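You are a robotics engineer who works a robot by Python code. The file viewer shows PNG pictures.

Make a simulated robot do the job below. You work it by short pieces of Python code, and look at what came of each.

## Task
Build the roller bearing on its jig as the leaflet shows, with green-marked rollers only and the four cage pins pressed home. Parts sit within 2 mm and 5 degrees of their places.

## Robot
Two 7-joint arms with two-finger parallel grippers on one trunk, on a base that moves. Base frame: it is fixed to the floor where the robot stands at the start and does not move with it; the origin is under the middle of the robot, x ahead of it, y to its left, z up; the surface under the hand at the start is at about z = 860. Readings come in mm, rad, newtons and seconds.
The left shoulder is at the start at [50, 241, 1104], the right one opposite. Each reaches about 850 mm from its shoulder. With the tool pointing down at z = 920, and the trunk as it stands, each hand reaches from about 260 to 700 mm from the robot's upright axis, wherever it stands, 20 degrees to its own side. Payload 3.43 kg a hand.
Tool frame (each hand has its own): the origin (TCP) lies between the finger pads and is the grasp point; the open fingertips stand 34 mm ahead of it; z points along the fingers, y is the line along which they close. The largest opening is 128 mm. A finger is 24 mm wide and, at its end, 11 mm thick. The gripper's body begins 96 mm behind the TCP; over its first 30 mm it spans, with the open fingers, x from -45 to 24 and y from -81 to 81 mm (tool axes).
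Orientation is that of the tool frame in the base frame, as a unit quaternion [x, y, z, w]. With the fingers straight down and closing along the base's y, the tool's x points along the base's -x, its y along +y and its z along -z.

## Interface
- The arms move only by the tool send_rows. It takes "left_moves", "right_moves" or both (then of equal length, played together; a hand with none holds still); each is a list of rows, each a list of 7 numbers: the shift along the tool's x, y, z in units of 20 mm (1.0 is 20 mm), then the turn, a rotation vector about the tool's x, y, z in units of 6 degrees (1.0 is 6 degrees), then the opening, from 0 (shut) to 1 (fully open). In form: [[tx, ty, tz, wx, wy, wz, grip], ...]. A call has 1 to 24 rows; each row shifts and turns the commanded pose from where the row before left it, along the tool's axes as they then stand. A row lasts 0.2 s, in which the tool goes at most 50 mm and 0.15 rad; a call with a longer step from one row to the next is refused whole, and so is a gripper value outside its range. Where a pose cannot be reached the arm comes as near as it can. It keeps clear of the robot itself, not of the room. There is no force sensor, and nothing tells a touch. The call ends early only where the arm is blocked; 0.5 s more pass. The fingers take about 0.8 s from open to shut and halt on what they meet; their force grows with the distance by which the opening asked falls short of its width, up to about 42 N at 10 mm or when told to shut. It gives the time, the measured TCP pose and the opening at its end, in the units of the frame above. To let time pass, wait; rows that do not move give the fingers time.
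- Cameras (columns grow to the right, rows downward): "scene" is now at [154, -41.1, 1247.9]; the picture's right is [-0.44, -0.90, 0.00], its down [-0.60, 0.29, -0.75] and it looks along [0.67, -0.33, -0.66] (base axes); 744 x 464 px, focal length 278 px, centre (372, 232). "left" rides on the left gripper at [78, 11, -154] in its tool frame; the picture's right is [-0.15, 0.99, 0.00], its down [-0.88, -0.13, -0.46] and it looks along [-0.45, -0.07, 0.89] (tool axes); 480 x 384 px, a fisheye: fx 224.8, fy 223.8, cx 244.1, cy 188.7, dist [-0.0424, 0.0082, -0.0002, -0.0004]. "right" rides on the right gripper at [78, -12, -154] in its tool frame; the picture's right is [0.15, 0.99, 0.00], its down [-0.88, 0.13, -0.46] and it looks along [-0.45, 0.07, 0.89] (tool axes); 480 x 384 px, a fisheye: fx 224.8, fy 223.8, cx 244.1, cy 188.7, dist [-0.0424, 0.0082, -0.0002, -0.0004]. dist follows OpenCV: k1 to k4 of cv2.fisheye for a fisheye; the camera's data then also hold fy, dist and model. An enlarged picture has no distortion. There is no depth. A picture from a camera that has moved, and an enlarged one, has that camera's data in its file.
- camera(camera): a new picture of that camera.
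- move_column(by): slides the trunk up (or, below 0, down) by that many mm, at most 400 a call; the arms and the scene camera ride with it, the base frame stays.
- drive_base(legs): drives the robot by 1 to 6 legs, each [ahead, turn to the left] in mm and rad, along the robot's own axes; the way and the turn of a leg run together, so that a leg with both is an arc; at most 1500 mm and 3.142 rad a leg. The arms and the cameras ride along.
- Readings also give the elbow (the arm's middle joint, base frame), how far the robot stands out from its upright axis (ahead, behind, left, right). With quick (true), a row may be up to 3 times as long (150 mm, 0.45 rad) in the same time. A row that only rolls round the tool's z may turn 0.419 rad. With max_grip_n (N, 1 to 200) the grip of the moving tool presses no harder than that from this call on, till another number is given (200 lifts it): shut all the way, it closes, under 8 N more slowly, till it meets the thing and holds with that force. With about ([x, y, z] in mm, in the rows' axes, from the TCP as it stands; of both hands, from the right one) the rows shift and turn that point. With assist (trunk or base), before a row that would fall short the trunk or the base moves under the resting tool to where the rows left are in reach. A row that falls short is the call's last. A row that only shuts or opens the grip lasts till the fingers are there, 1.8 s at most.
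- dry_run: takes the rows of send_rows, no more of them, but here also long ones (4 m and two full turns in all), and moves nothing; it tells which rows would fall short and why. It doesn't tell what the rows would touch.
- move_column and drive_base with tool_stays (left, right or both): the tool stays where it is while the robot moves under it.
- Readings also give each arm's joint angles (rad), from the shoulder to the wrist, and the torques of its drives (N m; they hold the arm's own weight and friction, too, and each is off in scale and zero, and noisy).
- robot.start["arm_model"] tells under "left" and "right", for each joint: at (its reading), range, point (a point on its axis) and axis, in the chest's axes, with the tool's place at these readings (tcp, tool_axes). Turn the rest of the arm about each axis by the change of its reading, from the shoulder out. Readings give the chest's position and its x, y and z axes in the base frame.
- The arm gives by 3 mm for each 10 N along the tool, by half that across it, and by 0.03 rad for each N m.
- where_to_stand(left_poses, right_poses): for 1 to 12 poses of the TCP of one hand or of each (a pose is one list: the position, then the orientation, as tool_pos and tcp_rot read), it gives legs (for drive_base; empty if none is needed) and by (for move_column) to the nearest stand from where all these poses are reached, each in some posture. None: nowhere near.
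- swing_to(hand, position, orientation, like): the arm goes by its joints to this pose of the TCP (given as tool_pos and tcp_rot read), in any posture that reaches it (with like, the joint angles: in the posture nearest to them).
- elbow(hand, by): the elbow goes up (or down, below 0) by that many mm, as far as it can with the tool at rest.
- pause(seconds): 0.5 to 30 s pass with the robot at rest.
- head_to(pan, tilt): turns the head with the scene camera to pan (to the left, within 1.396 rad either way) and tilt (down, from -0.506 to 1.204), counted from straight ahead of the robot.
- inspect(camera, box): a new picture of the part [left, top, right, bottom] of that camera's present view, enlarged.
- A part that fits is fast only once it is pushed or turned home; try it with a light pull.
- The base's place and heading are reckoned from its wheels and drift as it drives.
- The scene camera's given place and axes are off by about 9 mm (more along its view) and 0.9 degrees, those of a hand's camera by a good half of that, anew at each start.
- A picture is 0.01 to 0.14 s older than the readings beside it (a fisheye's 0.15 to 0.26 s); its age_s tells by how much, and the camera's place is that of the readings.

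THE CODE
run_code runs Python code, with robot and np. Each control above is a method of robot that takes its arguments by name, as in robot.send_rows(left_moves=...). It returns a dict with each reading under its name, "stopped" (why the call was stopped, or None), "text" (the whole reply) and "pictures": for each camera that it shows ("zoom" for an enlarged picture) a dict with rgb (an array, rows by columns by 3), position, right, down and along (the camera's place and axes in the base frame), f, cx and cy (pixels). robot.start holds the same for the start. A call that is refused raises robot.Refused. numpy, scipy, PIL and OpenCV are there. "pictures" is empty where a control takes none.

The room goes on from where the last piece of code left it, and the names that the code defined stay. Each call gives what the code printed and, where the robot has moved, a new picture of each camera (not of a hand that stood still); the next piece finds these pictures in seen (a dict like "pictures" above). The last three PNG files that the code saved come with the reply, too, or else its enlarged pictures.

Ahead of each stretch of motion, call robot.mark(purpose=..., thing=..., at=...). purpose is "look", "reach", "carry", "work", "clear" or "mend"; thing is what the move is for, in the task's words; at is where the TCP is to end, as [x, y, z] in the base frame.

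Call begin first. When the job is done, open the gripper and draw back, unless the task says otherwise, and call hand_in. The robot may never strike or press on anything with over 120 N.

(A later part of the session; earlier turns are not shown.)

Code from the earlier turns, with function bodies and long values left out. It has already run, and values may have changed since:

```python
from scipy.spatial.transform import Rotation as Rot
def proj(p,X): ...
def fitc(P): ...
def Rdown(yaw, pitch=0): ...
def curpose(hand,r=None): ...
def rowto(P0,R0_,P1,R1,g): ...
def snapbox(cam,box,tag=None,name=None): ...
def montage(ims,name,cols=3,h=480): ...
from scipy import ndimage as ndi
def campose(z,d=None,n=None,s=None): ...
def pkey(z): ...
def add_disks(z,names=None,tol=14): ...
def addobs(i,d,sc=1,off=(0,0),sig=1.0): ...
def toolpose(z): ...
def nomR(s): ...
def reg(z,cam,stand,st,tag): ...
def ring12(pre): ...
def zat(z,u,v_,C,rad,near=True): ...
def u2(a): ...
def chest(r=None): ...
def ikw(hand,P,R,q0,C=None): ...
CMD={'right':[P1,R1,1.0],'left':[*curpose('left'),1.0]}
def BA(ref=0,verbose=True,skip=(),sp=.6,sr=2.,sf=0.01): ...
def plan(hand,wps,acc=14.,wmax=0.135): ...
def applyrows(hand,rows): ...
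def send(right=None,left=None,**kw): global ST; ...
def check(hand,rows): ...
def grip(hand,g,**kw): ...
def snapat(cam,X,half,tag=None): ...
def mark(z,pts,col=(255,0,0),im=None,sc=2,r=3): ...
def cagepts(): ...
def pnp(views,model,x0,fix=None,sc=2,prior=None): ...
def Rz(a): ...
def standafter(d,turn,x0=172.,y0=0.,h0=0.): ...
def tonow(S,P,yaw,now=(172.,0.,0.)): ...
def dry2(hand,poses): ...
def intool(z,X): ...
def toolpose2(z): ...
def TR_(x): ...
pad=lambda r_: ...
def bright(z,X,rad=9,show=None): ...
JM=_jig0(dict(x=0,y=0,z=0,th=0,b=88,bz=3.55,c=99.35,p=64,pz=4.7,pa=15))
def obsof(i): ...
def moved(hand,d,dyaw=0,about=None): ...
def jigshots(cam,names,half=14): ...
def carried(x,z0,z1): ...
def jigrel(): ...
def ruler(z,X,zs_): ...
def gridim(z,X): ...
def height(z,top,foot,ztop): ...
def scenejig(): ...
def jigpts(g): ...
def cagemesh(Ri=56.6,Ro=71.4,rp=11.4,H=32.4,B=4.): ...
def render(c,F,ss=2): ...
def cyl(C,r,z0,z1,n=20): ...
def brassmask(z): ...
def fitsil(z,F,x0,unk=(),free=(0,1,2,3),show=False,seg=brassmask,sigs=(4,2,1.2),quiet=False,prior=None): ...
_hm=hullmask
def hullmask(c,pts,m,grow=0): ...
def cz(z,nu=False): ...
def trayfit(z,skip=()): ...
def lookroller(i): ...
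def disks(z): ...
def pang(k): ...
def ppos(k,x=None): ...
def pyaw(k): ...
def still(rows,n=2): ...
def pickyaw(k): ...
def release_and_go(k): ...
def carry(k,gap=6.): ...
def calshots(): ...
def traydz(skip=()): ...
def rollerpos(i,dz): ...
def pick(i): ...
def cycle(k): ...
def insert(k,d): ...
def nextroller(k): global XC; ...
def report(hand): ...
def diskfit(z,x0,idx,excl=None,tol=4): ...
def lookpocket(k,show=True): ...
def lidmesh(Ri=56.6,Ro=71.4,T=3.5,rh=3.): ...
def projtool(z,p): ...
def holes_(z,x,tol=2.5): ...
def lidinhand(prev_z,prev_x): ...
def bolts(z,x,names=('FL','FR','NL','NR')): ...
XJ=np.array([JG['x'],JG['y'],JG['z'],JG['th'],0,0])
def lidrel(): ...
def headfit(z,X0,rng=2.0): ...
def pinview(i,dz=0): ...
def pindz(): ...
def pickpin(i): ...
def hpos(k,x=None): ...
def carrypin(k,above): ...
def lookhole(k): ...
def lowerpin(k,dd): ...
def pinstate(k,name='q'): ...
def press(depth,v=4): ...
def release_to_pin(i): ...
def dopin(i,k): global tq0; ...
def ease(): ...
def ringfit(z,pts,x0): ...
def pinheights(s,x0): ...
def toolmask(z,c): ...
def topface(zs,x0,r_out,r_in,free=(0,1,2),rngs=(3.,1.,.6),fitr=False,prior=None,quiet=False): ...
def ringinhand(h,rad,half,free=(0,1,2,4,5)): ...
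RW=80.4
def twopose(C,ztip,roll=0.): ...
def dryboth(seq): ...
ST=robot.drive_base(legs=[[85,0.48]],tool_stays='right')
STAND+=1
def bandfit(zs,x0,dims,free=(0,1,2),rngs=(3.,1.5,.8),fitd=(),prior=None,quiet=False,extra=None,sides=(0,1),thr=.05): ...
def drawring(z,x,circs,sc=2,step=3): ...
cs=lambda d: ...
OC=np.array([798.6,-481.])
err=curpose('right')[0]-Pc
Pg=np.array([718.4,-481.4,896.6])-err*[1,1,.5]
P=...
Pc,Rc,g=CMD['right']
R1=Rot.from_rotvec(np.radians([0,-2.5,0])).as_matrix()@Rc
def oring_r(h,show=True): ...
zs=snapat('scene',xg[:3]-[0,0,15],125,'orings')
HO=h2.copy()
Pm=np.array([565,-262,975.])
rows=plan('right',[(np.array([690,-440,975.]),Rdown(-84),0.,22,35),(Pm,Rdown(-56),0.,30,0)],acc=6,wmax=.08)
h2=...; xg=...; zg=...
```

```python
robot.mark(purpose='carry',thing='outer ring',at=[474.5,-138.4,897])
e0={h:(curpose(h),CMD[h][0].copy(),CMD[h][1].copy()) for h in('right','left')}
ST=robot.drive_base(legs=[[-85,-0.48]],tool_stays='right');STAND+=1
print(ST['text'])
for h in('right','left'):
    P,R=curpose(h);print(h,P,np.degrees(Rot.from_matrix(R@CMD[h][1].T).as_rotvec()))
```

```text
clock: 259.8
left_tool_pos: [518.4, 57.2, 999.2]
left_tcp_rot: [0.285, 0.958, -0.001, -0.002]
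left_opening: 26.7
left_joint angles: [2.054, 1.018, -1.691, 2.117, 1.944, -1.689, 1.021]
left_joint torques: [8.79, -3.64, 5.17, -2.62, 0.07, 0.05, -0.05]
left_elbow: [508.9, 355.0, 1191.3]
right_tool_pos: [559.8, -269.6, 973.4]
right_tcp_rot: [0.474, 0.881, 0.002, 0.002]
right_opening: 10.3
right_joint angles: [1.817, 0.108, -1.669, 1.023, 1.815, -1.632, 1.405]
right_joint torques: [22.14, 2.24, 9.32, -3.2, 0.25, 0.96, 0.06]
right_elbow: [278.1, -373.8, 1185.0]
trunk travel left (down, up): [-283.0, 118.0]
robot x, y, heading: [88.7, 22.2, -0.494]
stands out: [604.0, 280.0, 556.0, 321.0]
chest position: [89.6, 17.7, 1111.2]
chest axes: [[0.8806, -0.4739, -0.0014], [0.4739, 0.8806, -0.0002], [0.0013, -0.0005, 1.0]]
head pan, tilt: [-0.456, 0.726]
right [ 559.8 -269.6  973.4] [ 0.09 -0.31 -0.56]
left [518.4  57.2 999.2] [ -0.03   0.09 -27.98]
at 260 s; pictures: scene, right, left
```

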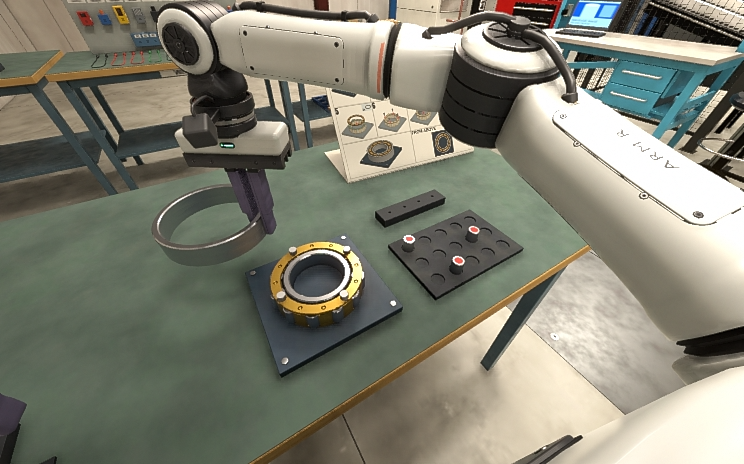

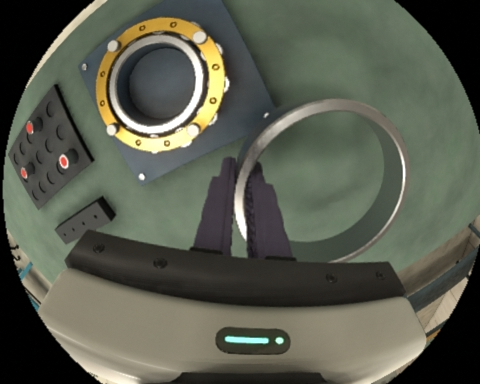

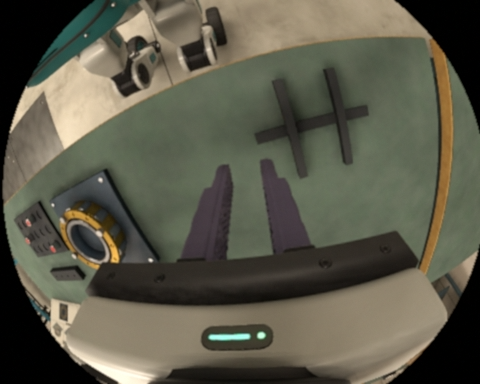

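```python
for h in('right','left'):
    P,R=curpose(h);CMD[h]=[P,R,CMD[h][2]]
ST['pictures']={}
zj=snapat('scene',[443,-263,880],160,'jigB');zh=snapat('right',[443,-263,890],150,'jigBh');zl=snapat('left',[443,-263,890],150,'jigBl')
XJB=pnp([(zj,bolts(zj,XJ))],JM,XJ,prior=[10,10,1,3,.2,.2])
XJBh=pnp([(zh,bolts(zh,XJ,('FR','NR','NL')))],JM,XJ,prior=[10,10,1,3,.2,.2])
XJBl=pnp([(zl,bolts(zl,XJ,('FL','NR','NL')))],JM,XJ,prior=[10,10,1,3,.2,.2])
zg,xg,h2=oring_r(HO)
CJ=XJB[:2].copy();GA=52.
SP=CJ+205*u2(XJB[3]+90)
print(SP,dryboth([twopose(SP,960),twopose(SP,863),twopose(SP,965),twopose(CJ,965),twopose(CJ,912)]))
montage([mark(zj,[XJB[:3]+TR_(XJB)@JM[k] for k in('FL','FR','NL','NR')]),mark(zh,[XJBh[:3]+TR_(XJBh)@JM[k] for k in('FL','FR','NL','NR')]),zl['rgb'],zg['ov']],'m',2,600)
```

```text
pnp [ 441.29 -265.02  871.7   -23.44    0.01    0.03] rms 0.27 sd [0.38 0.28 0.55 0.11 0.11 0.11]
pnp [ 442.46 -265.33  871.87  -23.73    0.01   -0.01] rms 0.25 sd [0.41 0.37 0.55 0.16 0.12 0.12]
pnp [ 441.99 -262.33  872.35  -23.11    0.      0.  ] rms 0.04 sd [3.11 1.71 0.6  1.52 0.12 0.12]
band [ 628.93 -225.24  970.82    0.     -0.08   -1.52] [85.  75.4  1.5] n 207 inliers 0.64
in hand [ 0.04 81.37  1.47] normal in tool [ 0.82 -0.93]
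[522.84 -76.94] every row is in reach
at 260 s; pictures: scene, m.png
```

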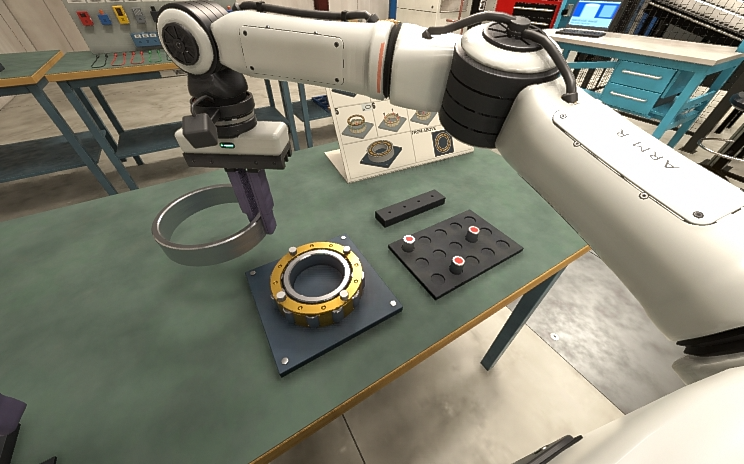

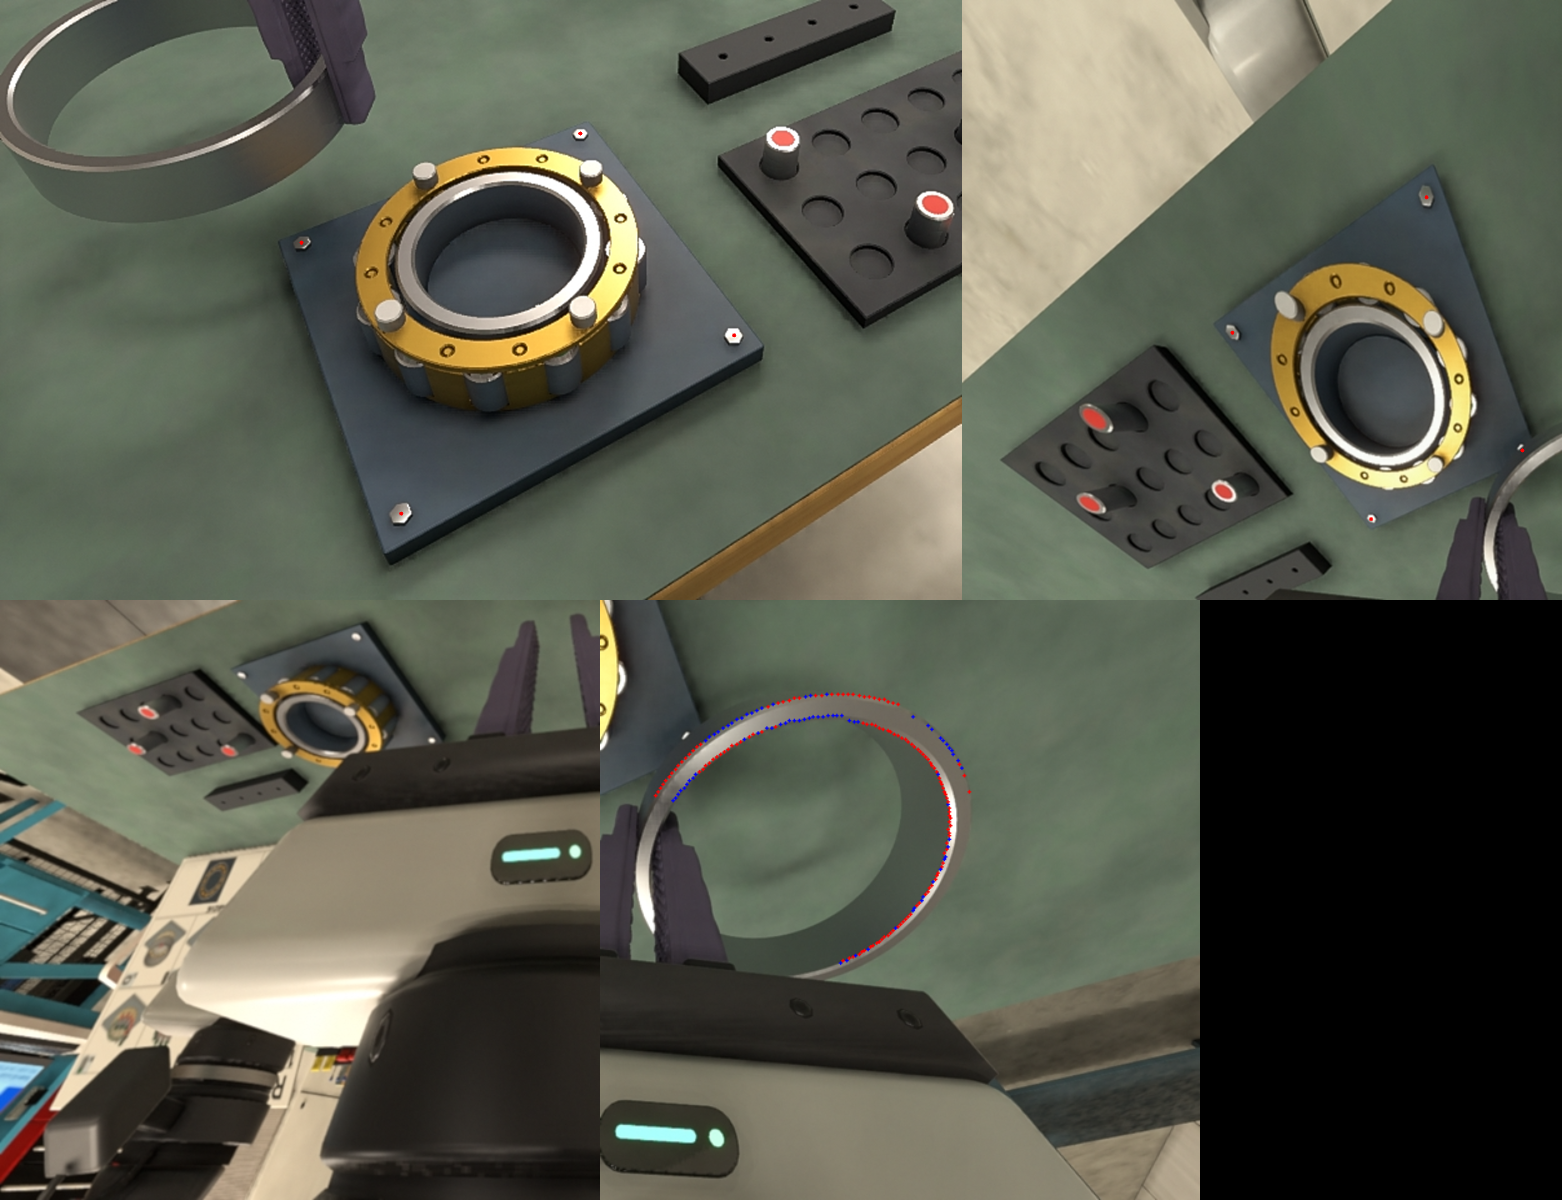

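```python
SP=CJ+215*u2(XJB[3]+90);tp=twopose(SP,864.2);Pr,Rr=tp['right'];Pl,Rl=twopose(SP,911)['left']
rr=plan('right',[(np.r_[Pr[:2]+[12,-14],965],Rdown(-41),0.,28,40),(np.r_[Pr[:2],912],Rr,0.,16,6),(Pr,Rr,0.,5,0)],acc=6,wmax=.08)
rl=plan('left',[(Pl+[-4,10,40],Rl,28/128,26,25),(Pl,Rl,28/128,14,0)],acc=8)
g=CMD['left'][2];rl=[[0,0,0,0,0,0,g]]*max(0,len(rr)-len(rl))+rl
# clearance of the left fingertips over the carried ring along the way
def trace(h,rows):
    P,R,_=CMD[h];o=[]
    for r_ in rows:P=P+R@(np.array(r_[:3])*20);R=R@Rot.from_rotvec(np.radians(np.array(r_[3:6])*6)).as_matrix();o.append((P,R))
    return o
for (a,Ra),(b,Rb) in zip(trace('right',rr),trace('left',rl)):
    c=a+Ra@HO;print(a.round(),b.round(),'ring gap xy %.0f z %.0f'%(np.linalg.norm((b-c)[:2])-85,b[2]-34-c[2]),'hands %.0f'%np.linalg.norm((a-b)[:2]),'to jig %.0f %.0f'%(np.linalg.norm(c[:2]-CJ)-85,np.linalg.norm(a[:2]-CJ)))
rr=still(rr);rl=still(rl)
print(robot.dry_run(left_moves=rl[:24],right_moves=rr[:24])['text'],len(rr),len(rl))
```

```text
[ 558. -266.  973.] [518.  57. 999.] ring gap xy 213 z -9 hands 326 to jig 103 117
[ 554. -259.  973.] [518.  57. 999.] ring gap xy 203 z -8 hands 318 to jig 101 112
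[ 546. -246.  972.] [518.  57. 999.] ring gap xy 187 z -7 hands 305 to jig 97 107
[ 537. -229.  971.] [518.  57. 999.] ring gap xy 164 z -6 hands 287 to jig 95 102
[ 524. -207.  969.] [518.  57. 999.] ring gap xy 136 z -5 hands 264 to jig 96 101
[ 511. -184.  968.] [518.  57. 999.] ring gap xy 107 z -3 hands 241 to jig 102 107
[ 499. -162.  964.] [522.  54. 998.] ring gap xy 76 z -0 hands 218 to jig 112 118
[ 489. -146.  954.] [531.  46. 996.] ring gap xy 47 z 7 hands 196 to jig 121 128
[ 484. -139.  940.] [545.  32. 992.] ring gap xy 24 z 18 hands 181 to jig 125 133
[ 480. -135.  926.] [562.  15. 987.] ring gap xy 8 z 26 hands 171 to jig 128 136
[ 478. -132.  914.] [572.   4. 975.] ring gap xy 0 z 27 hands 165 to jig 130 138
[ 477. -131.  906.] [575.  -0. 961.] ring gap xy -2 z 20 hands 163 to jig 130 139
[ 477. -131.  901.] [576.  -3. 949.] ring gap xy -4 z 14 hands 161 to jig 130 139
[ 477. -131.  898.] [576.  -4. 945.] ring gap xy -5 z 12 hands 161 to jig 130 139
every row is in reach 16 16
at 260 s; pictures: scene
```

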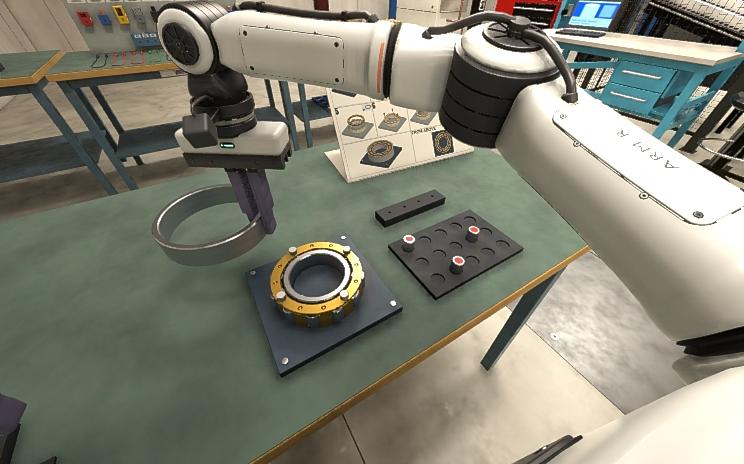

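```python
VERB=True
robot.mark(purpose='carry',thing='outer ring',at=Pr.tolist())
send(right=rr,left=rl)
zg,xg,h2=oring_r(h2)
zl=snapat('left',np.r_[SP,895],105,'oringl');zs=snapat('scene',np.r_[SP,885],130,'orings')
xl,_=bandfit([zl],np.r_[SP,898.7,0,0,0],[85,75.4,1.5],free=(0,1,2),rngs=(5,3,1.5,1))
P,R=toolpose2(zl);print('in left',R.T@(xl[:3]-P))
xs,_=bandfit([zs],np.r_[SP,898.7,0,0,0],[85,75.4,1.5],free=(0,1,2),rngs=(5,3,1.5,1))
montage([zg['ov'],zl['ov'],zs['ov']],'m',2,700)
```

```text
right t 264.0 at [ 476.9 -130.4  899.3] err [-0.42  0.72  1.3 ] rot [ 0.11 -0.04 -0.07] open 10.3 tq [17.12  1.93 11.38 -2.57 -0.02  0.99  0.05] 
  left t 264.0 at [573.2  -5.3 943.9] err [-3.12 -0.89 -0.9 ] rot [-0.   -0.36  0.19] open 27.4 tq [12.23 -1.59  6.17 -1.62  0.05  0.    0.  ] 
band [527.58 -65.06 895.78   0.     0.57  -2.08] [85.  75.4  1.5] n 203 inliers 0.59
in hand [ 0.29 82.9   3.37] normal in tool [ 1.3  -1.52]
band [525.55 -67.67 901.93   0.     0.     0.  ] [85.  75.4  1.5] n 273 inliers 0.48
in left [ -0.39 -79.42  42.89]
band [528.48 -68.66 897.43   0.     0.     0.  ] [85.  75.4  1.5] n 236 inliers 0.83
at 264 s; pictures: scene, right, left, m.png
```

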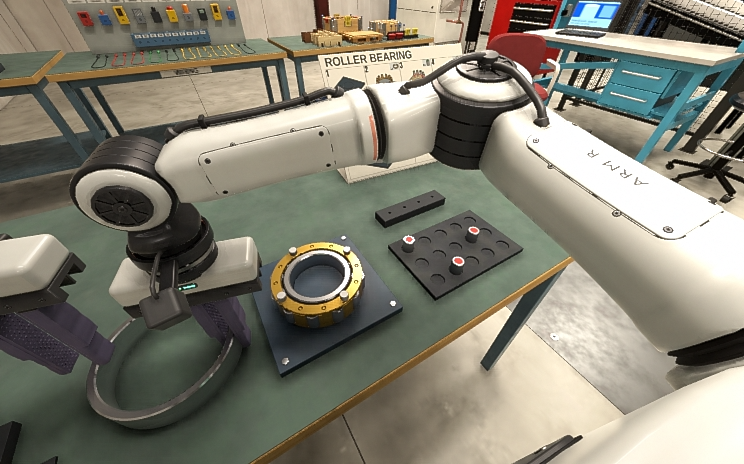

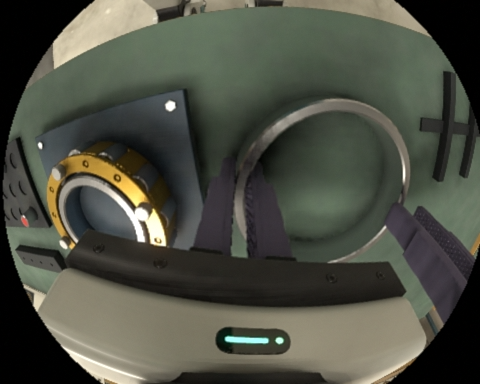

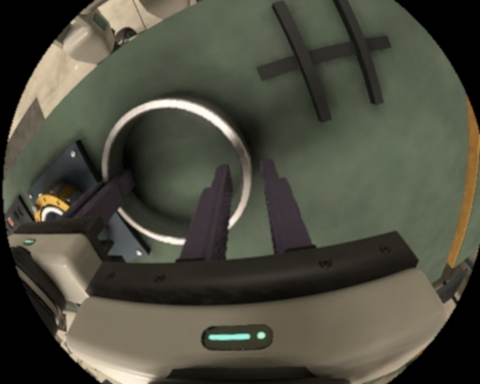

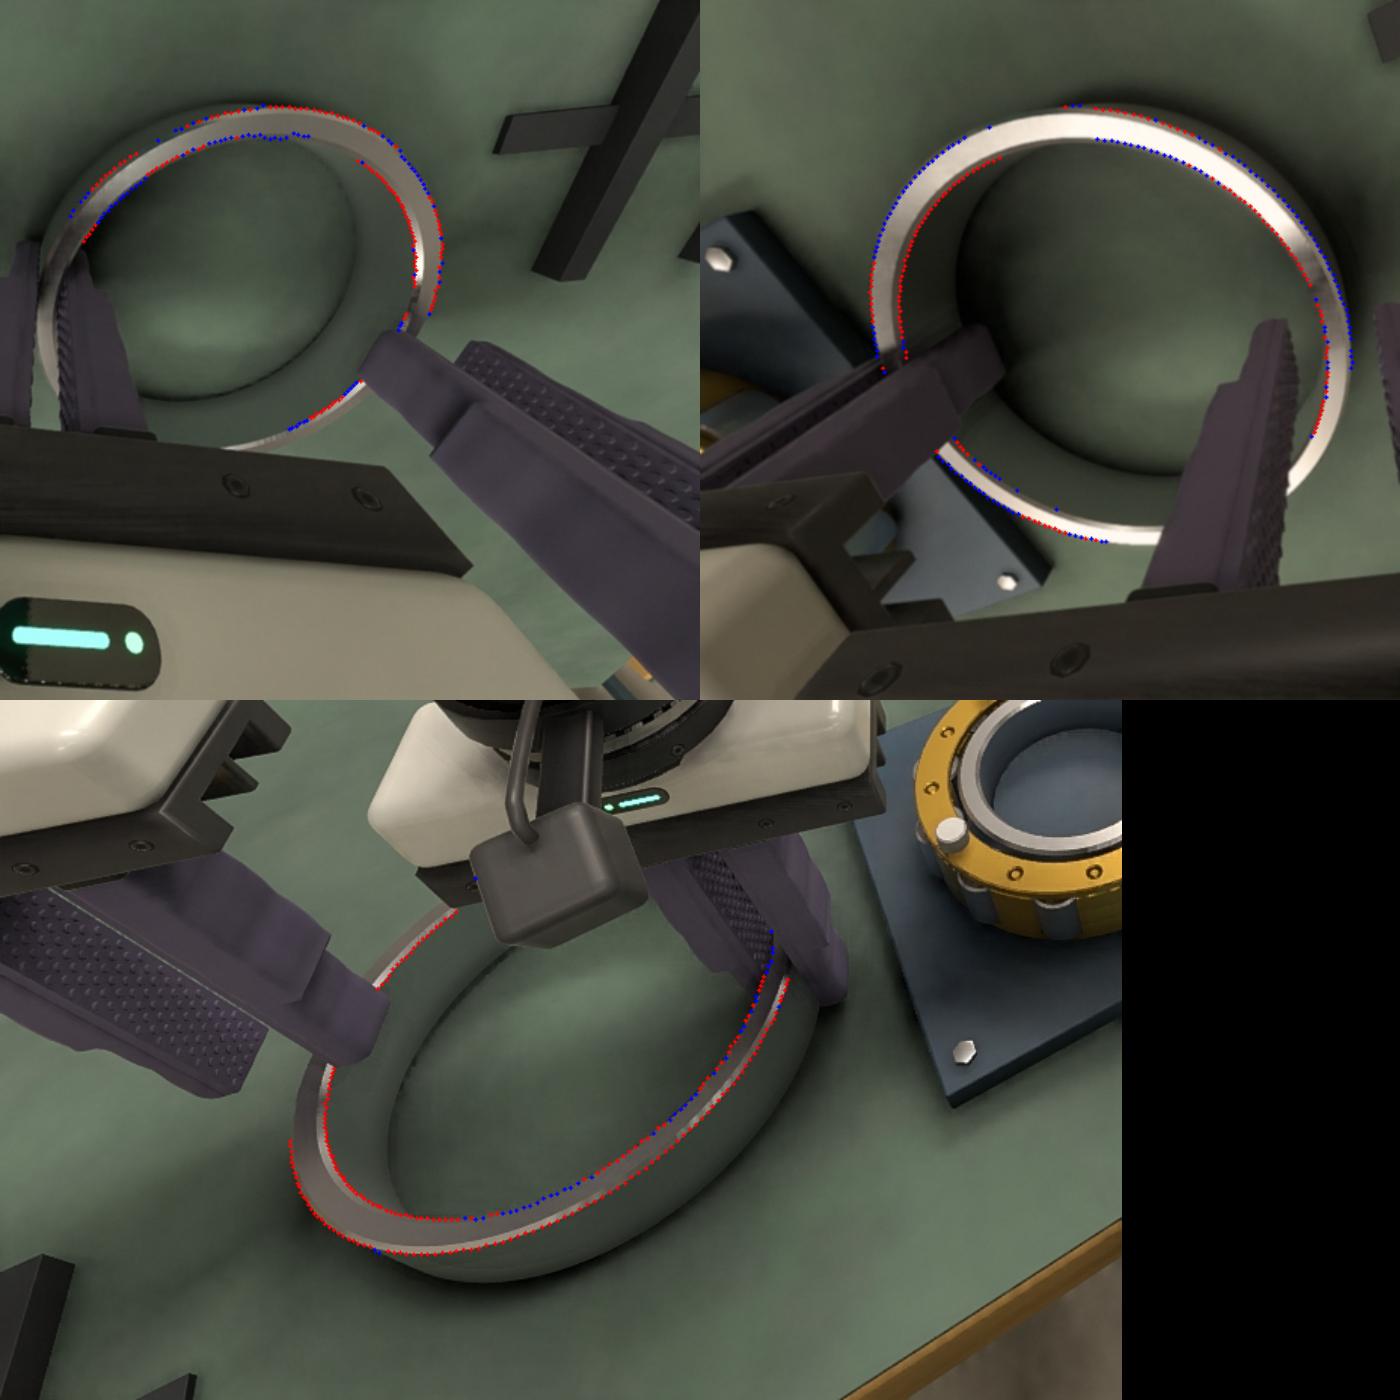

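```python
from scipy.optimize import minimize
def handsmask(z,c):
    U_=np.zeros(z['rgb'].shape[:2],np.uint8)
    for h in('left','right'):
        if h==z['cam']:P,R=toolpose2(z)
        else:P,R=curpose(h,z['st'])
        o=z['st'][h+'_opening']/2;m=0 if h==z['cam'] else 2
        for s_ in(-1,1):
            _hm(c,[P+R@[x_,s_*y_,z_] for x_ in(-13.5-m,13.5+m) for y_,z_ in((o-1.5-m,35.5+m),(o+12+m,35.5+m),(o-1.5-m,-5),(o+15+m,-5))],U_)
            _hm(c,[P+R@[x_,s_*y_,z_] for x_ in(-15-m,15+m) for y_,z_ in((o-1.5-m,4),(o+20+m,4),(o-1.5-m,-85),(o+25+m,-85))],U_)
        _hm(c,[P+R@[x_,y_,z_] for x_ in(-30,24) for y_ in(-85,85) for z_ in(-91,-110)] if h==z['cam'] else [P+R@[x_,y_,z_] for x_ in(-45,30) for y_ in(-72,72) for z_ in(-88,-125)],U_)
        if z['cam']=='scene':
            _hm(c,[P+R@[x_,y_,z_] for x_ in(20,105) for y_ in(-38,38) for z_ in(-140,-200)],U_);_hm(c,[P+R@[x_,y_,z_] for x_ in(-50,50) for y_ in(-70,70) for z_ in(-110,-230)],U_)
    return U_
def rimfit(zs,x0,dims,free=(0,1,2),fitd=(),span=2.,quiet=False,sigs=(1.6,.8)):
    """maximise edge strength along the four circles of a ring's chamfered rim"""
    zs=zs if isinstance(zs,list) else [zs];x=np.array(x0,float);dm=np.array(dims,float);an=np.radians(np.arange(0,360,2));E=np.c_[np.cos(an),np.sin(an),0*an];free=list(free);fitd=list(fitd)
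    def circ(y,d):
        T=TR_(y);return np.concatenate([y[:3]+(r_*E-[0,0,dz])@T.T for r_,dz in((d[0],d[2]),(d[0]-d[2],0),(d[1]+d[2],0),(d[1],d[2]))])
    for it,sg in enumerate(sigs):
        pre=[]
        for z in zs:
            c=cz(z);L=np.log(z['rgb'].astype(float)+25);G=np.sqrt(sum(ndi.gaussian_gradient_magnitude(L[...,k],sg)**2 for k in range(3)));G=np.sqrt(G+.002)
            Q=circ(x,dm);q=proj(c,Q)-.5;ok=ndi.map_coordinates(ndi.maximum_filter(handsmask(z,c),7),[q[:,1],q[:,0]],order=0,cval=1)==0
            V=c['position']-Q;vr=(V*np.tile(E,(4,1))).sum(1)/V[:,2];n=len(E);ok[:n]&=vr[:n]>-.8;ok[3*n:]&=vr[3*n:]<.8
            pre.append((c,ndi.spline_filter(G),ok))
        def f(p):
            y=x.copy();y[free]=p[:len(free)];d=dm.copy();d[fitd]=p[len(free):];Q=circ(y,d);s=0
            for c,G,ok in pre:q=proj(c,Q[ok])-.5;s-=ndi.map_coordinates(G,[q[:,1],q[:,0]],order=3,prefilter=False,mode='nearest').sum()
            return s
        p0=np.r_[x[free],dm[fitd]];st=np.array([1,1,1,1,.5,.5])[free].tolist()+[.3]*len(fitd);rs=np.random.RandomState(0);best=None
        for k in range(8 if it==0 else 3):
            p=p0+(rs.randn(len(p0))*st*(span if it==0 else .4)*.7 if k else 0)
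            s=minimize(f,p,method='Nelder-Mead',options=dict(initial_simplex=np.vstack([p,p+np.diag(st)*.6]),xatol=.01,fatol=.005))
            if best is None or s.fun<best.fun:best=s
        x[free]=best.x[:len(free)];dm[fitd]=best.x[len(free):]
    if not quiet:print('rim',[z['cam'] for z in zs],x,dm,'score %.3f'%(-best.fun/sum(p[2].sum() for p in pre)))
    return x,dm
OD=np.array([85,75.4,1.5])
Pr_,Rr_=toolpose2(zg);x0=np.r_[Pr_+Rr_@[0,80.2,-2],0,0,0];print(x0)
for z in(zg,zl,zs):
    a,d=rimfit(z,x0,OD);b,d=rimfit(z,a,OD,free=(0,1),fitd=(0,1,2))
a,d=rimfit([zg,zl],x0,OD,free=(0,1,2,4,5),fitd=(0,1,2))
montage([drawring(zg,a,cs(d)[:4]),drawring(zl,a,cs(d)[:4])],'m',2,960)
```

```text
[526.13 -67.38 901.13   0.     0.     0.  ]
rim ['right'] [526.44 -67.28 900.25   0.     0.     0.  ] [85.  75.4  1.5] score 0.484
rim ['right'] [526.54 -67.28 900.25   0.     0.     0.  ] [85.18 75.36  1.67] score 0.489
rim ['left'] [524.83 -68.67 900.5    0.     0.     0.  ] [85.  75.4  1.5] score 0.568
rim ['left'] [524.82 -68.86 900.5    0.     0.     0.  ] [83.68 76.86  0.  ] score 0.649
rim ['scene'] [528.54 -68.65 897.59   0.     0.     0.  ] [85.  75.4  1.5] score 0.470
rim ['scene'] [527.01 -68.71 897.59   0.     0.     0.  ] [84.61 75.06  0.  ] score 0.555
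rim ['right', 'left'] [525.14 -67.28 900.24   0.    -0.8    0.17] [84.01 75.02 -0.  ] score 0.531
at 264 s; pictures: m.png
```

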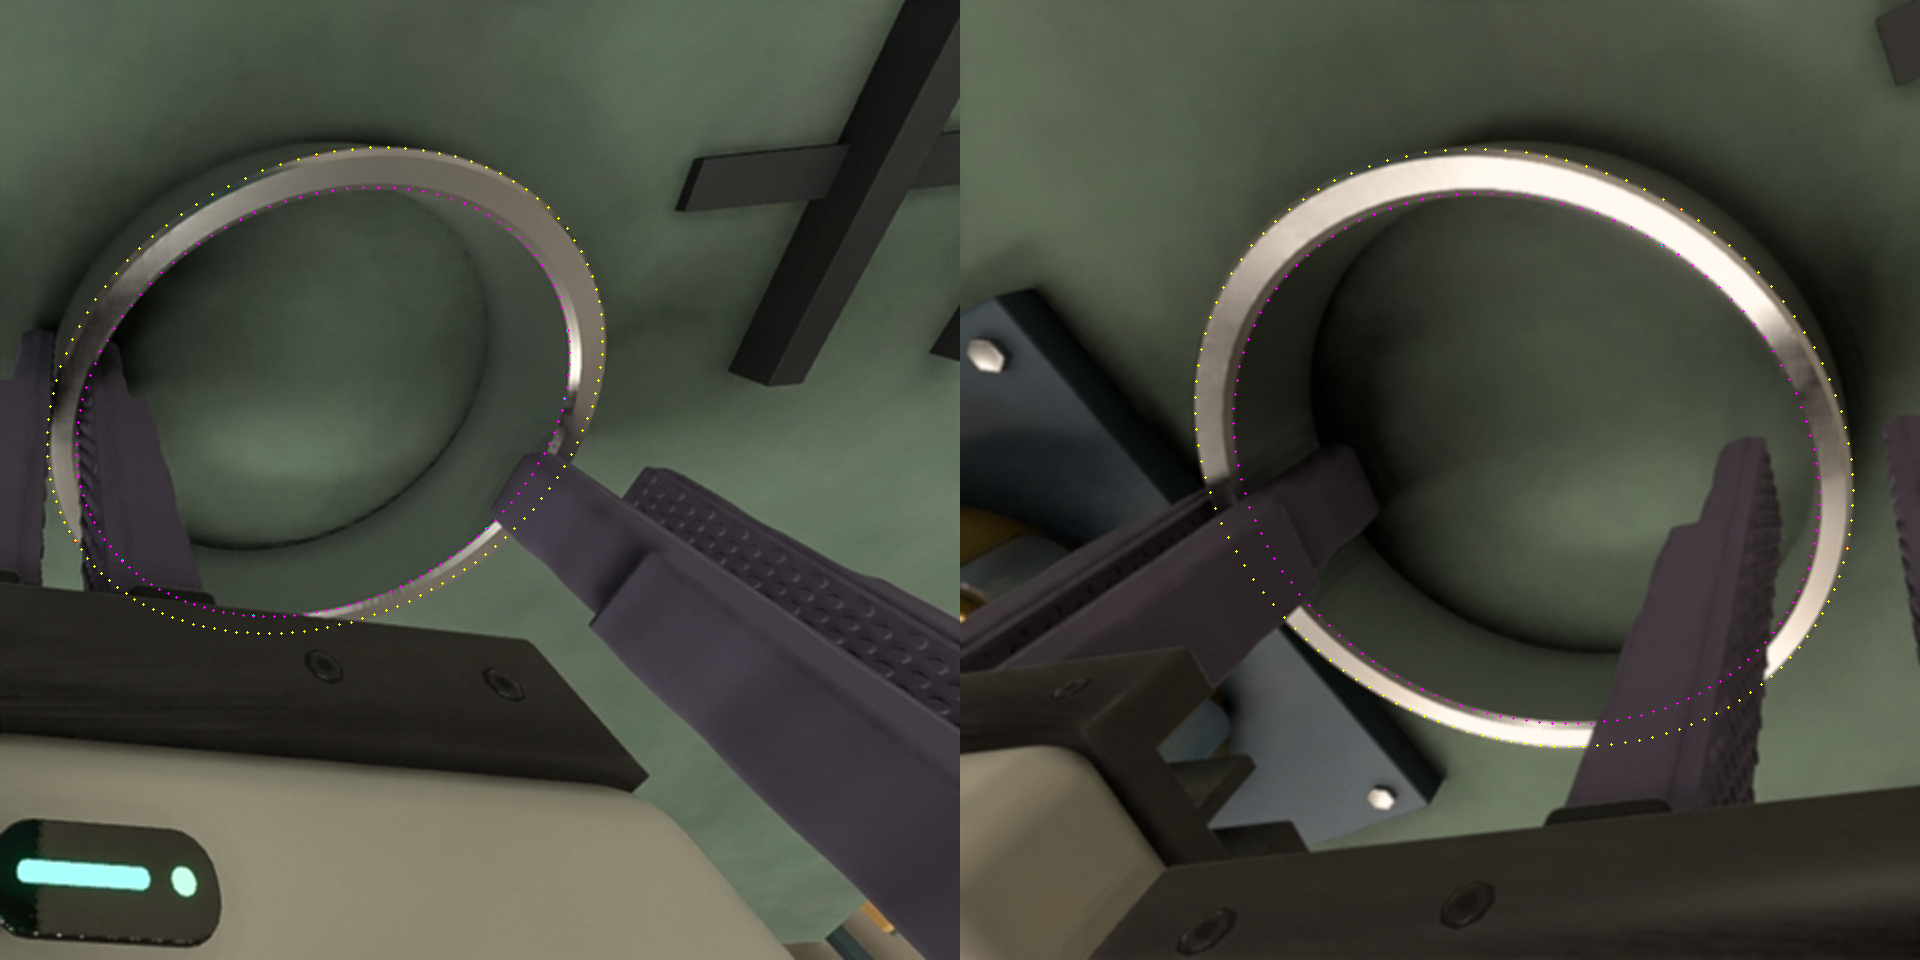

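```python
OD=np.array([85.2,75.3,1.55])
xl,_=rimfit(zl,[524.8,-68.7,900.5,0,0,0],OD,span=1);P,R=toolpose2(zl);hl=R.T@(xl[:3]-P);print('in left',hl)
xr,_=rimfit(zg,[526.4,-67.3,900.3,0,0,0],OD,span=1);P,R=toolpose2(zg);hr=R.T@(xr[:3]-P);print('in right',hr)
Pc,Rc,_=CMD['right'];Pl,Rl,gl=CMD['left'];ZT=897.7;DEP=7.5
robot.mark(purpose='carry',thing='outer ring',at=(curpose('right')[0]-[0,0,3]).tolist())
send(right=still(plan('right',[(Pc-[0,0,3.2],Rc,0.,3,0)],acc=4),1))
robot.mark(purpose='reach',thing='outer ring (rim, both hands)',at=[476.9,-130.4,ZT-DEP+33.8])
grip('right',20/128)
er=curpose('right')[0]-CMD['right'][0];el=curpose('left')[0]-Pl
Pr1=np.r_[CMD['right'][0][:2],ZT-DEP+33.8-er[2]]
Pl1=Pl+Rl@[hl[0]-.6,hl[1]+79.9,0];Pl1[2]=ZT+.2-DEP+33.8-el[2]
rr=plan('right',[(Pr1,Rc,20/128,12,0)],acc=8);rl=plan('left',[(Pl1,Rl,20/128,10,0)],acc=7)
send(right=still(rr),left=still(rl))
def both(x,free=(0,1,2),span=1.):
    o={}
    for h in('right','left'):
        z=snapat(h,x[:3],105,'oring'+h);a,_=rimfit(z,x,OD,free=free,span=span,quiet=True);P,R=toolpose2(z);o[h]=(z,a,R.T@(a[:3]-P));print(h,a,'in tool',o[h][2],'depth %.1f'%(33.8-(R.T@(a[:3]+TR_(a)@np.r_[(1 if h=='left' else -1)*80.2*u2(GA),0]-P))[2]))
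    return o
o=both(np.array([525.6,-68,ZT,0,0,0]))
montage([drawring(o[h][0],o[h][1],cs(OD)[:4]) for h in o],'m',2,960)
```

```text
rim ['left'] [524.81 -68.81 900.37   0.     0.     0.  ] [85.2  75.3   1.55] score 0.570
in left [ -0.51 -80.78  44.44]
rim ['right'] [526.6  -67.2  900.11   0.     0.     0.  ] [85.2  75.3   1.55] score 0.484
in right [-0.26 80.62 -0.97]
  right t 265.2 at [ 477.8 -129.5  896.3] err [0.48 1.62 1.5 ] rot [ 0.18 -0.18  0.08] open 10.3 tq [16.03  2.73 10.48 -2.17 -0.13  1.03  0.05] 
  right t 266.5 at [ 476.1 -131.2  894.3] err [-1.22 -0.08 -0.5 ] rot [ 0.14 -0.29  0.08] open 20.1 tq [11.58  1.57  5.84 -1.09  0.01  0.01  0.03] 
  right t 269.3 at [ 475.3 -131.3  924.6] err [-2.02 -0.18  0.1 ] rot [ 0.18 -0.18  0.08] open 20.1 tq [12.12  1.56  6.08 -1.54  0.07 -0.04  0.04] 
  left t 269.3 at [573.   -5.5 923.2] err [-3.65  0.29  1.7 ] rot [-0.04 -0.11  0.08] open 19.7 tq [11.91 -1.9   6.12 -1.35  0.03  0.06 -0.04] 
right [526.74 -68.2  897.89   0.     0.     0.  ] in tool [-1.11 81.88 26.54] depth 7.6
left [527.16 -68.35 897.25   0.     0.     0.  ] in tool [ -0.08 -78.56  24.76] depth 9.0
at 269 s; pictures: scene, right, left, m.png
```

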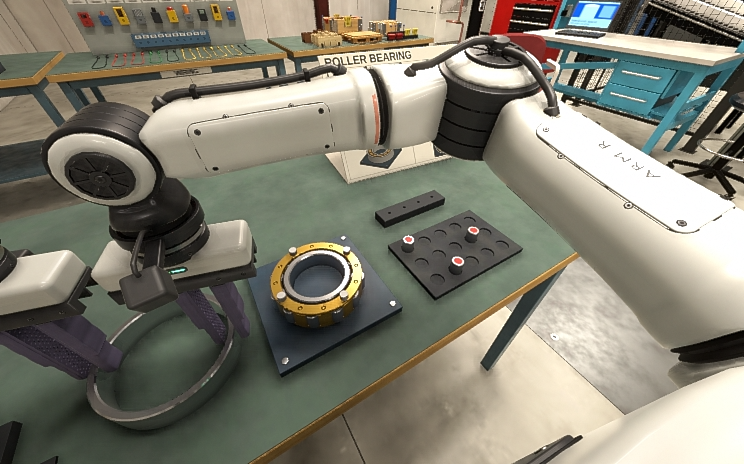

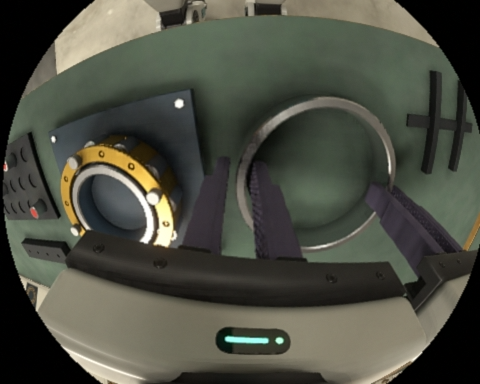

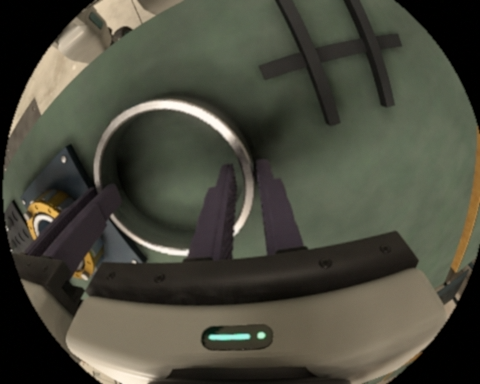

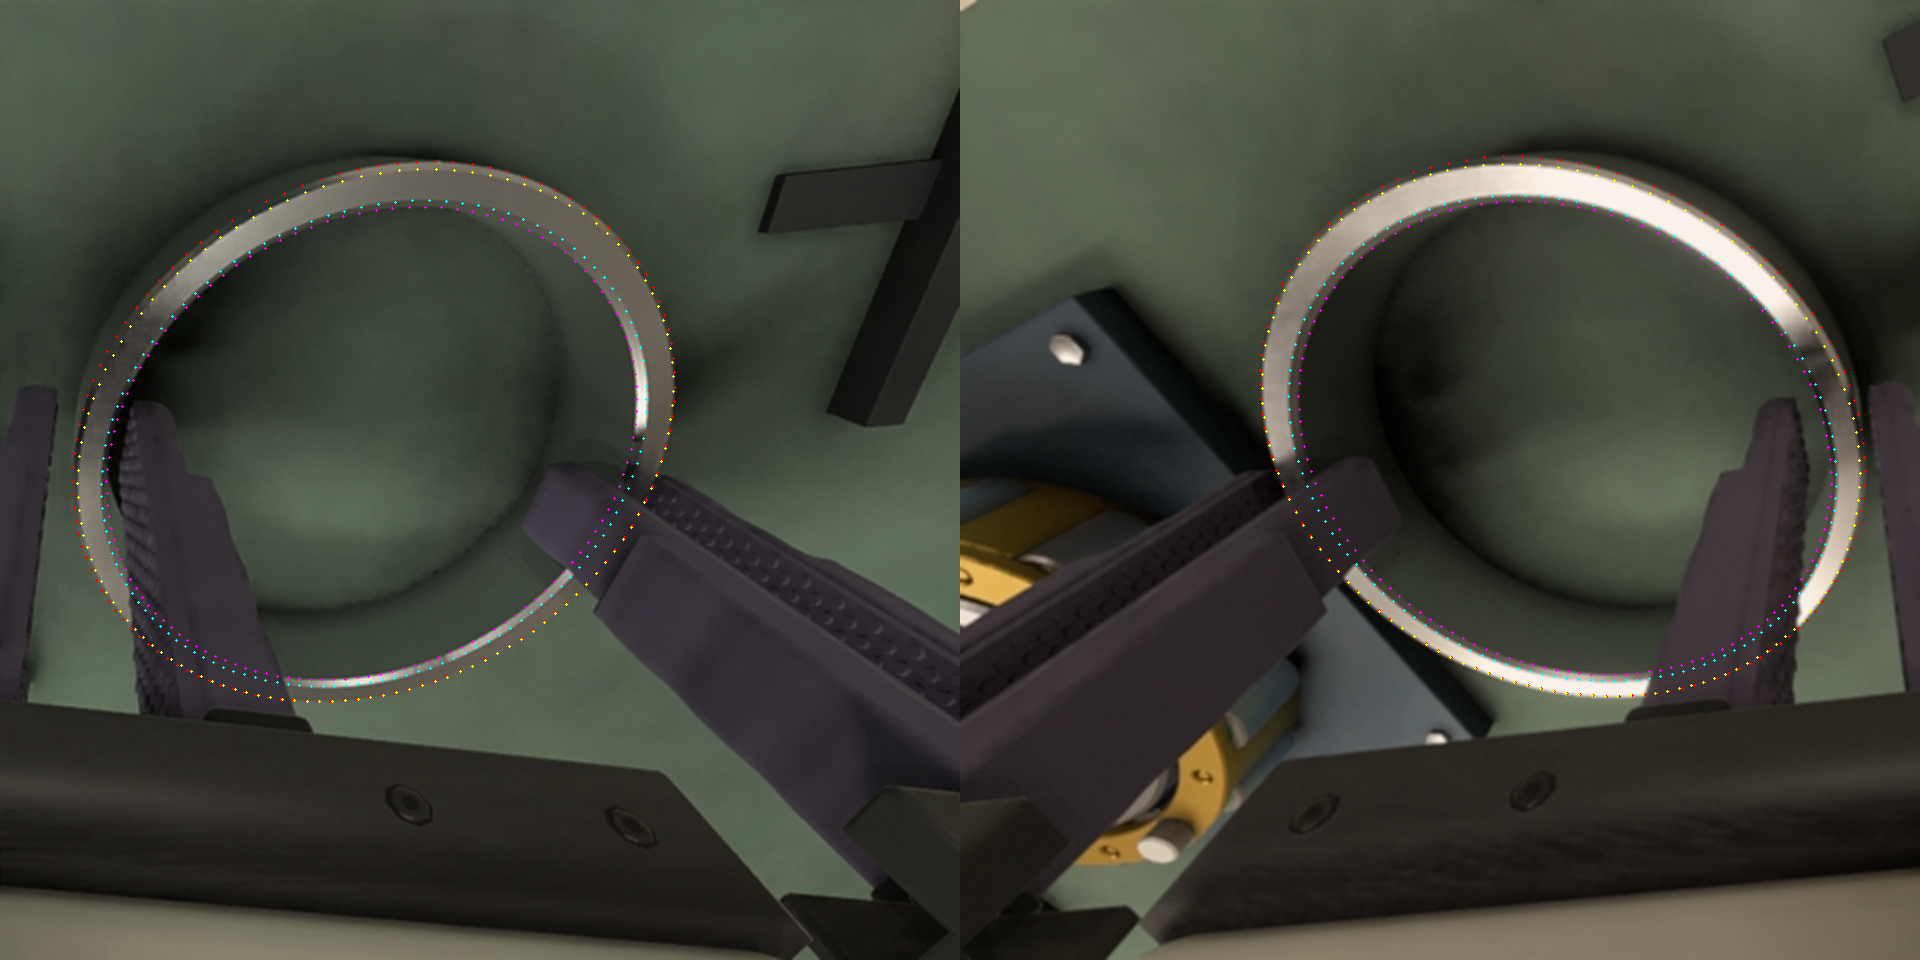

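```python
VERB=True
Pc,Rc,g=CMD['right'];Pl,Rl,_=CMD['left']
rr=[rowto(Pc,Rc,Pc+Rc@[-1.0,1.6,0.],Rc,g)];rl=[rowto(Pl,Rl,Pl+Rl@[-.7,1.6,-1.3],Rl,g)]
shut=[[0,0,0,0,0,0,0.]]
send(right=rr+shut,left=rl+shut)
o=both(o['right'][1])
TQ0={h:np.array(ST[h+'_joint torques']) for h in('right','left')}
zr2=snapat('right',curpose('left')[0]-[0,0,25],30,'lf');zl2=snapat('left',curpose('right')[0]-[0,0,25],30,'rf')
montage([drawring(o[h][0],o[h][1],cs(OD)[:4]) for h in o]+[zr2['rgb'],zl2['rgb']],'m',2,700)
```

```text
right t 270.2 at [ 477.6 -130.9  924.3] err [-1.5  -0.42 -0.2 ] rot [ 0.22 -0.07  0.44] open 10.5 tq [11.73  1.71  5.98 -1.4   0.26 -0.19  0.21] 
  left t 270.2 at [577.   -4.9 922.7] err [-1.19  0.06 -0.1 ] rot [-0.07 -0.22 -0.43] open 10.1 tq [11.76 -0.87  5.96 -2.2  -0.45 -0.43  0.22] 
right [525.86 -66.51 898.53   0.     0.     0.  ] in tool [ 0.38 80.24 26.39] depth 7.7
left [526.45 -68.26 898.11   0.     0.     0.  ] in tool [  1.36 -79.95  25.76] depth 8.2
at 270 s; pictures: scene, right, left, m.png
```

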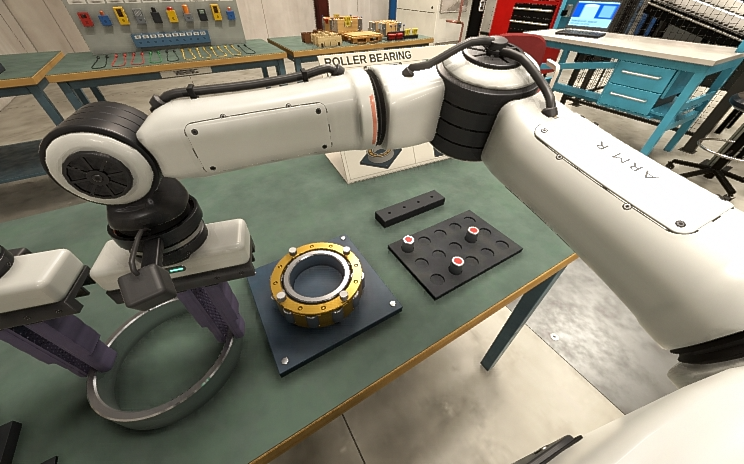

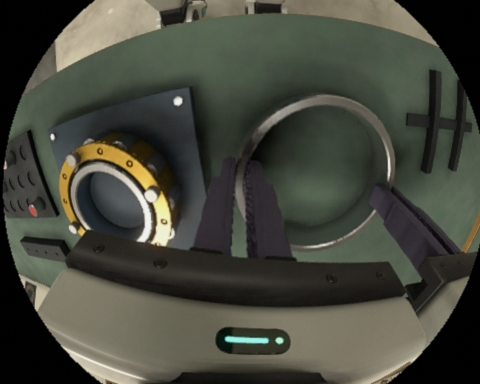

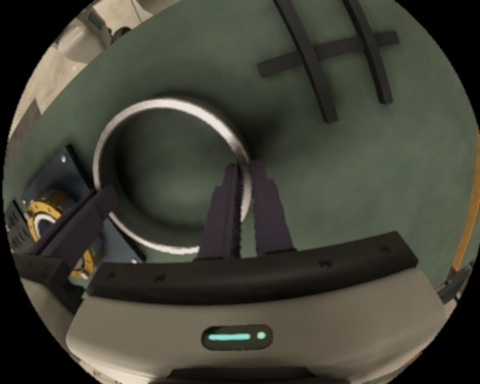

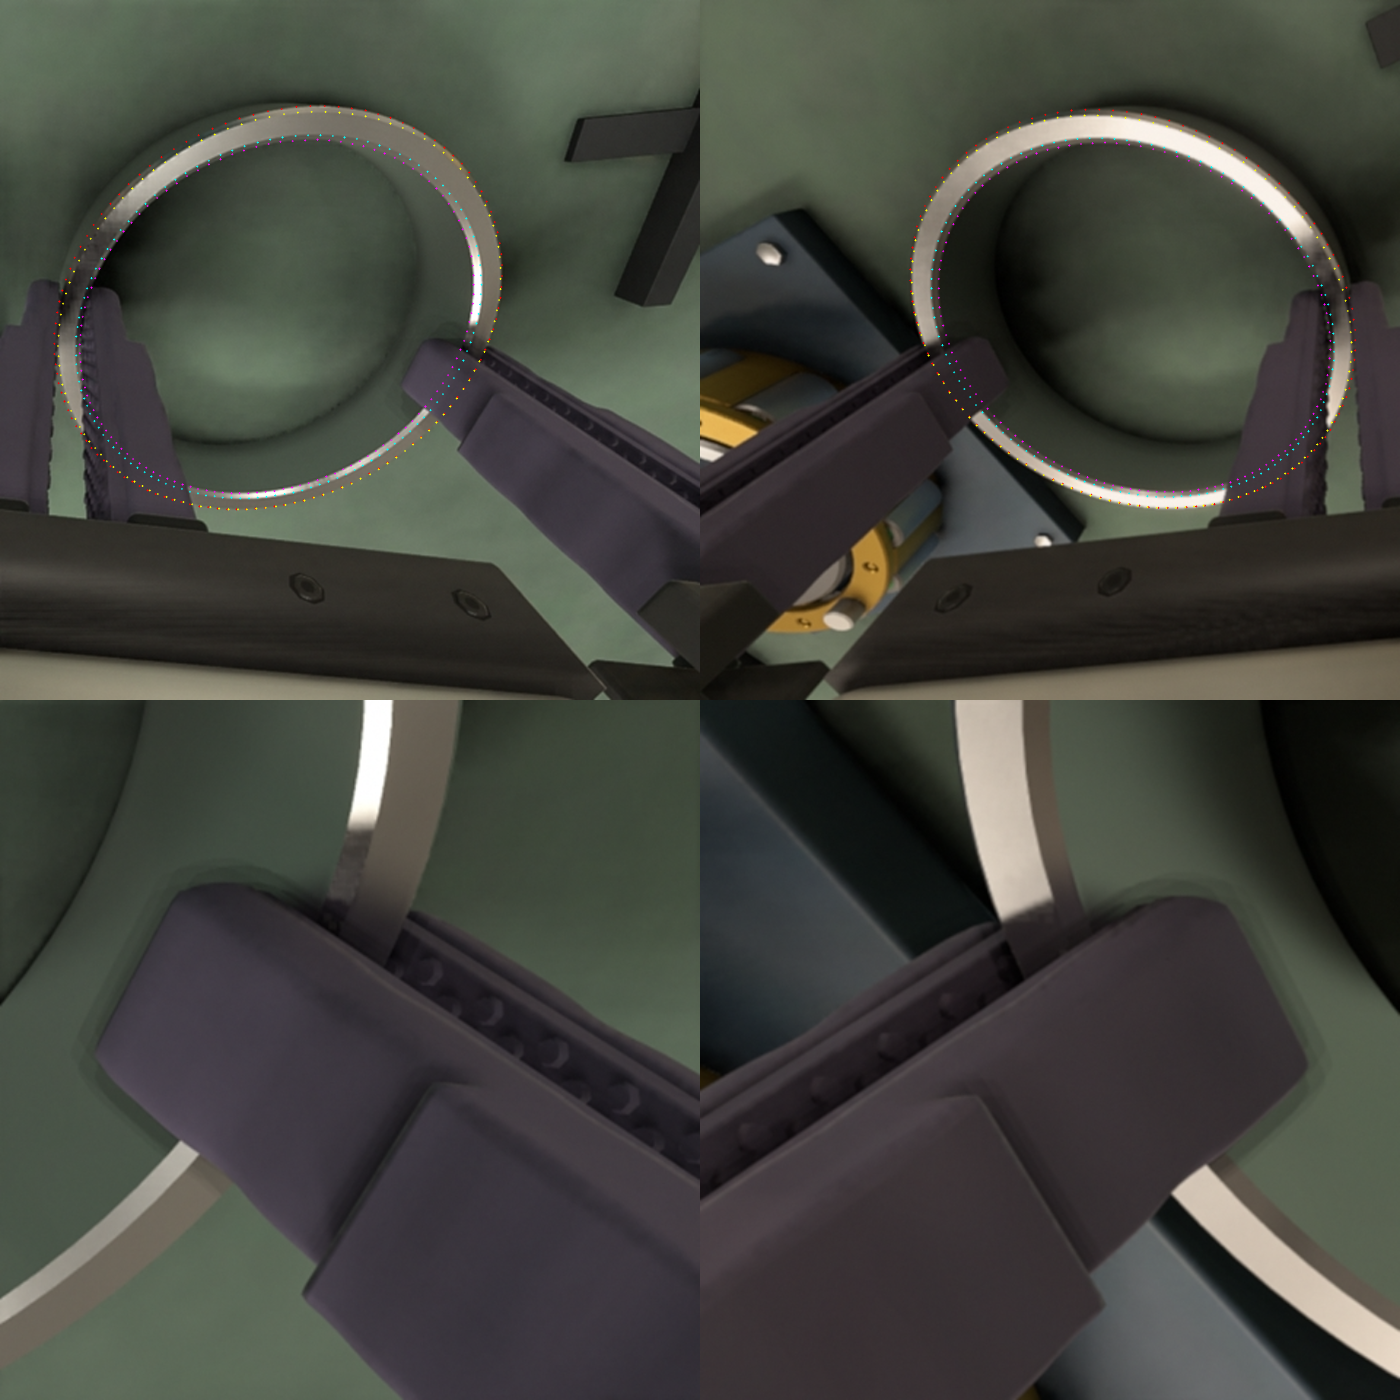

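```python
def rows2(wps,acc=6):
    """same shift for both hands; wps: (shift, speed, blend)"""
    P,R,g=CMD['right'];rr=plan('right',[(P+np.array(d,float),R,g,v_,b) for d,v_,b in wps],acc=acc);Rl=CMD['left'][1]
    rl=[list(map(float,Rl.T@R@np.array(r_[:3])))+[0,0,0,CMD['left'][2]] for r_ in rr];return rr,rl
H0={h:o[h][2].copy() for h in o}
rr,rl=rows2([([0,0,22],9,0)],acc=4)
robot.mark(purpose='carry',thing='outer ring',at=[*(CJ-RW*u2(GA)).tolist(),945])
send(right=still(rr),left=still(rl))
o=both(o['right'][1]+[0,0,21,0,0,0])
for h in o:print(h,'shift in hand',o[h][2]-H0[h],'dtq',np.array(ST[h+'_joint torques'])-TQ0[h])
montage([drawring(o[h][0],o[h][1],cs(OD)[:4]) for h in o],'m',2,800)
```

```text
right t 272.1 at [ 478.3 -131.8  946.4] err [-0.8  -1.32 -0.1 ] rot [-0.03  0.25  0.44] open 10.5 tq [15.12  1.12  8.73 -2.66  0.18  0.52  0.27] 
  left t 272.1 at [577.9  -5.4 945.4] err [-0.29 -0.44  0.6 ] rot [-0.04 -0.11 -0.64] open 10.0 tq [14.71 -2.75  9.07 -2.36  0.41  0.46  0.32] 
right [527.12 -67.7  917.95   0.     0.     0.  ] in tool [ 0.21 80.53 27.15] depth 6.3
left [527.01 -67.25 919.2    0.     0.     0.  ] in tool [  0.89 -80.05  25.  ] depth 8.8
right shift in hand [-0.17  0.28  0.76] dtq [ 3.39 -0.59  2.75 -1.26 -0.08  0.71  0.06]
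left shift in hand [-0.48 -0.1  -0.75] dtq [ 2.95 -1.88  3.11 -0.16  0.86  0.89  0.1 ]
at 272 s; pictures: scene, right, left, m.png
```

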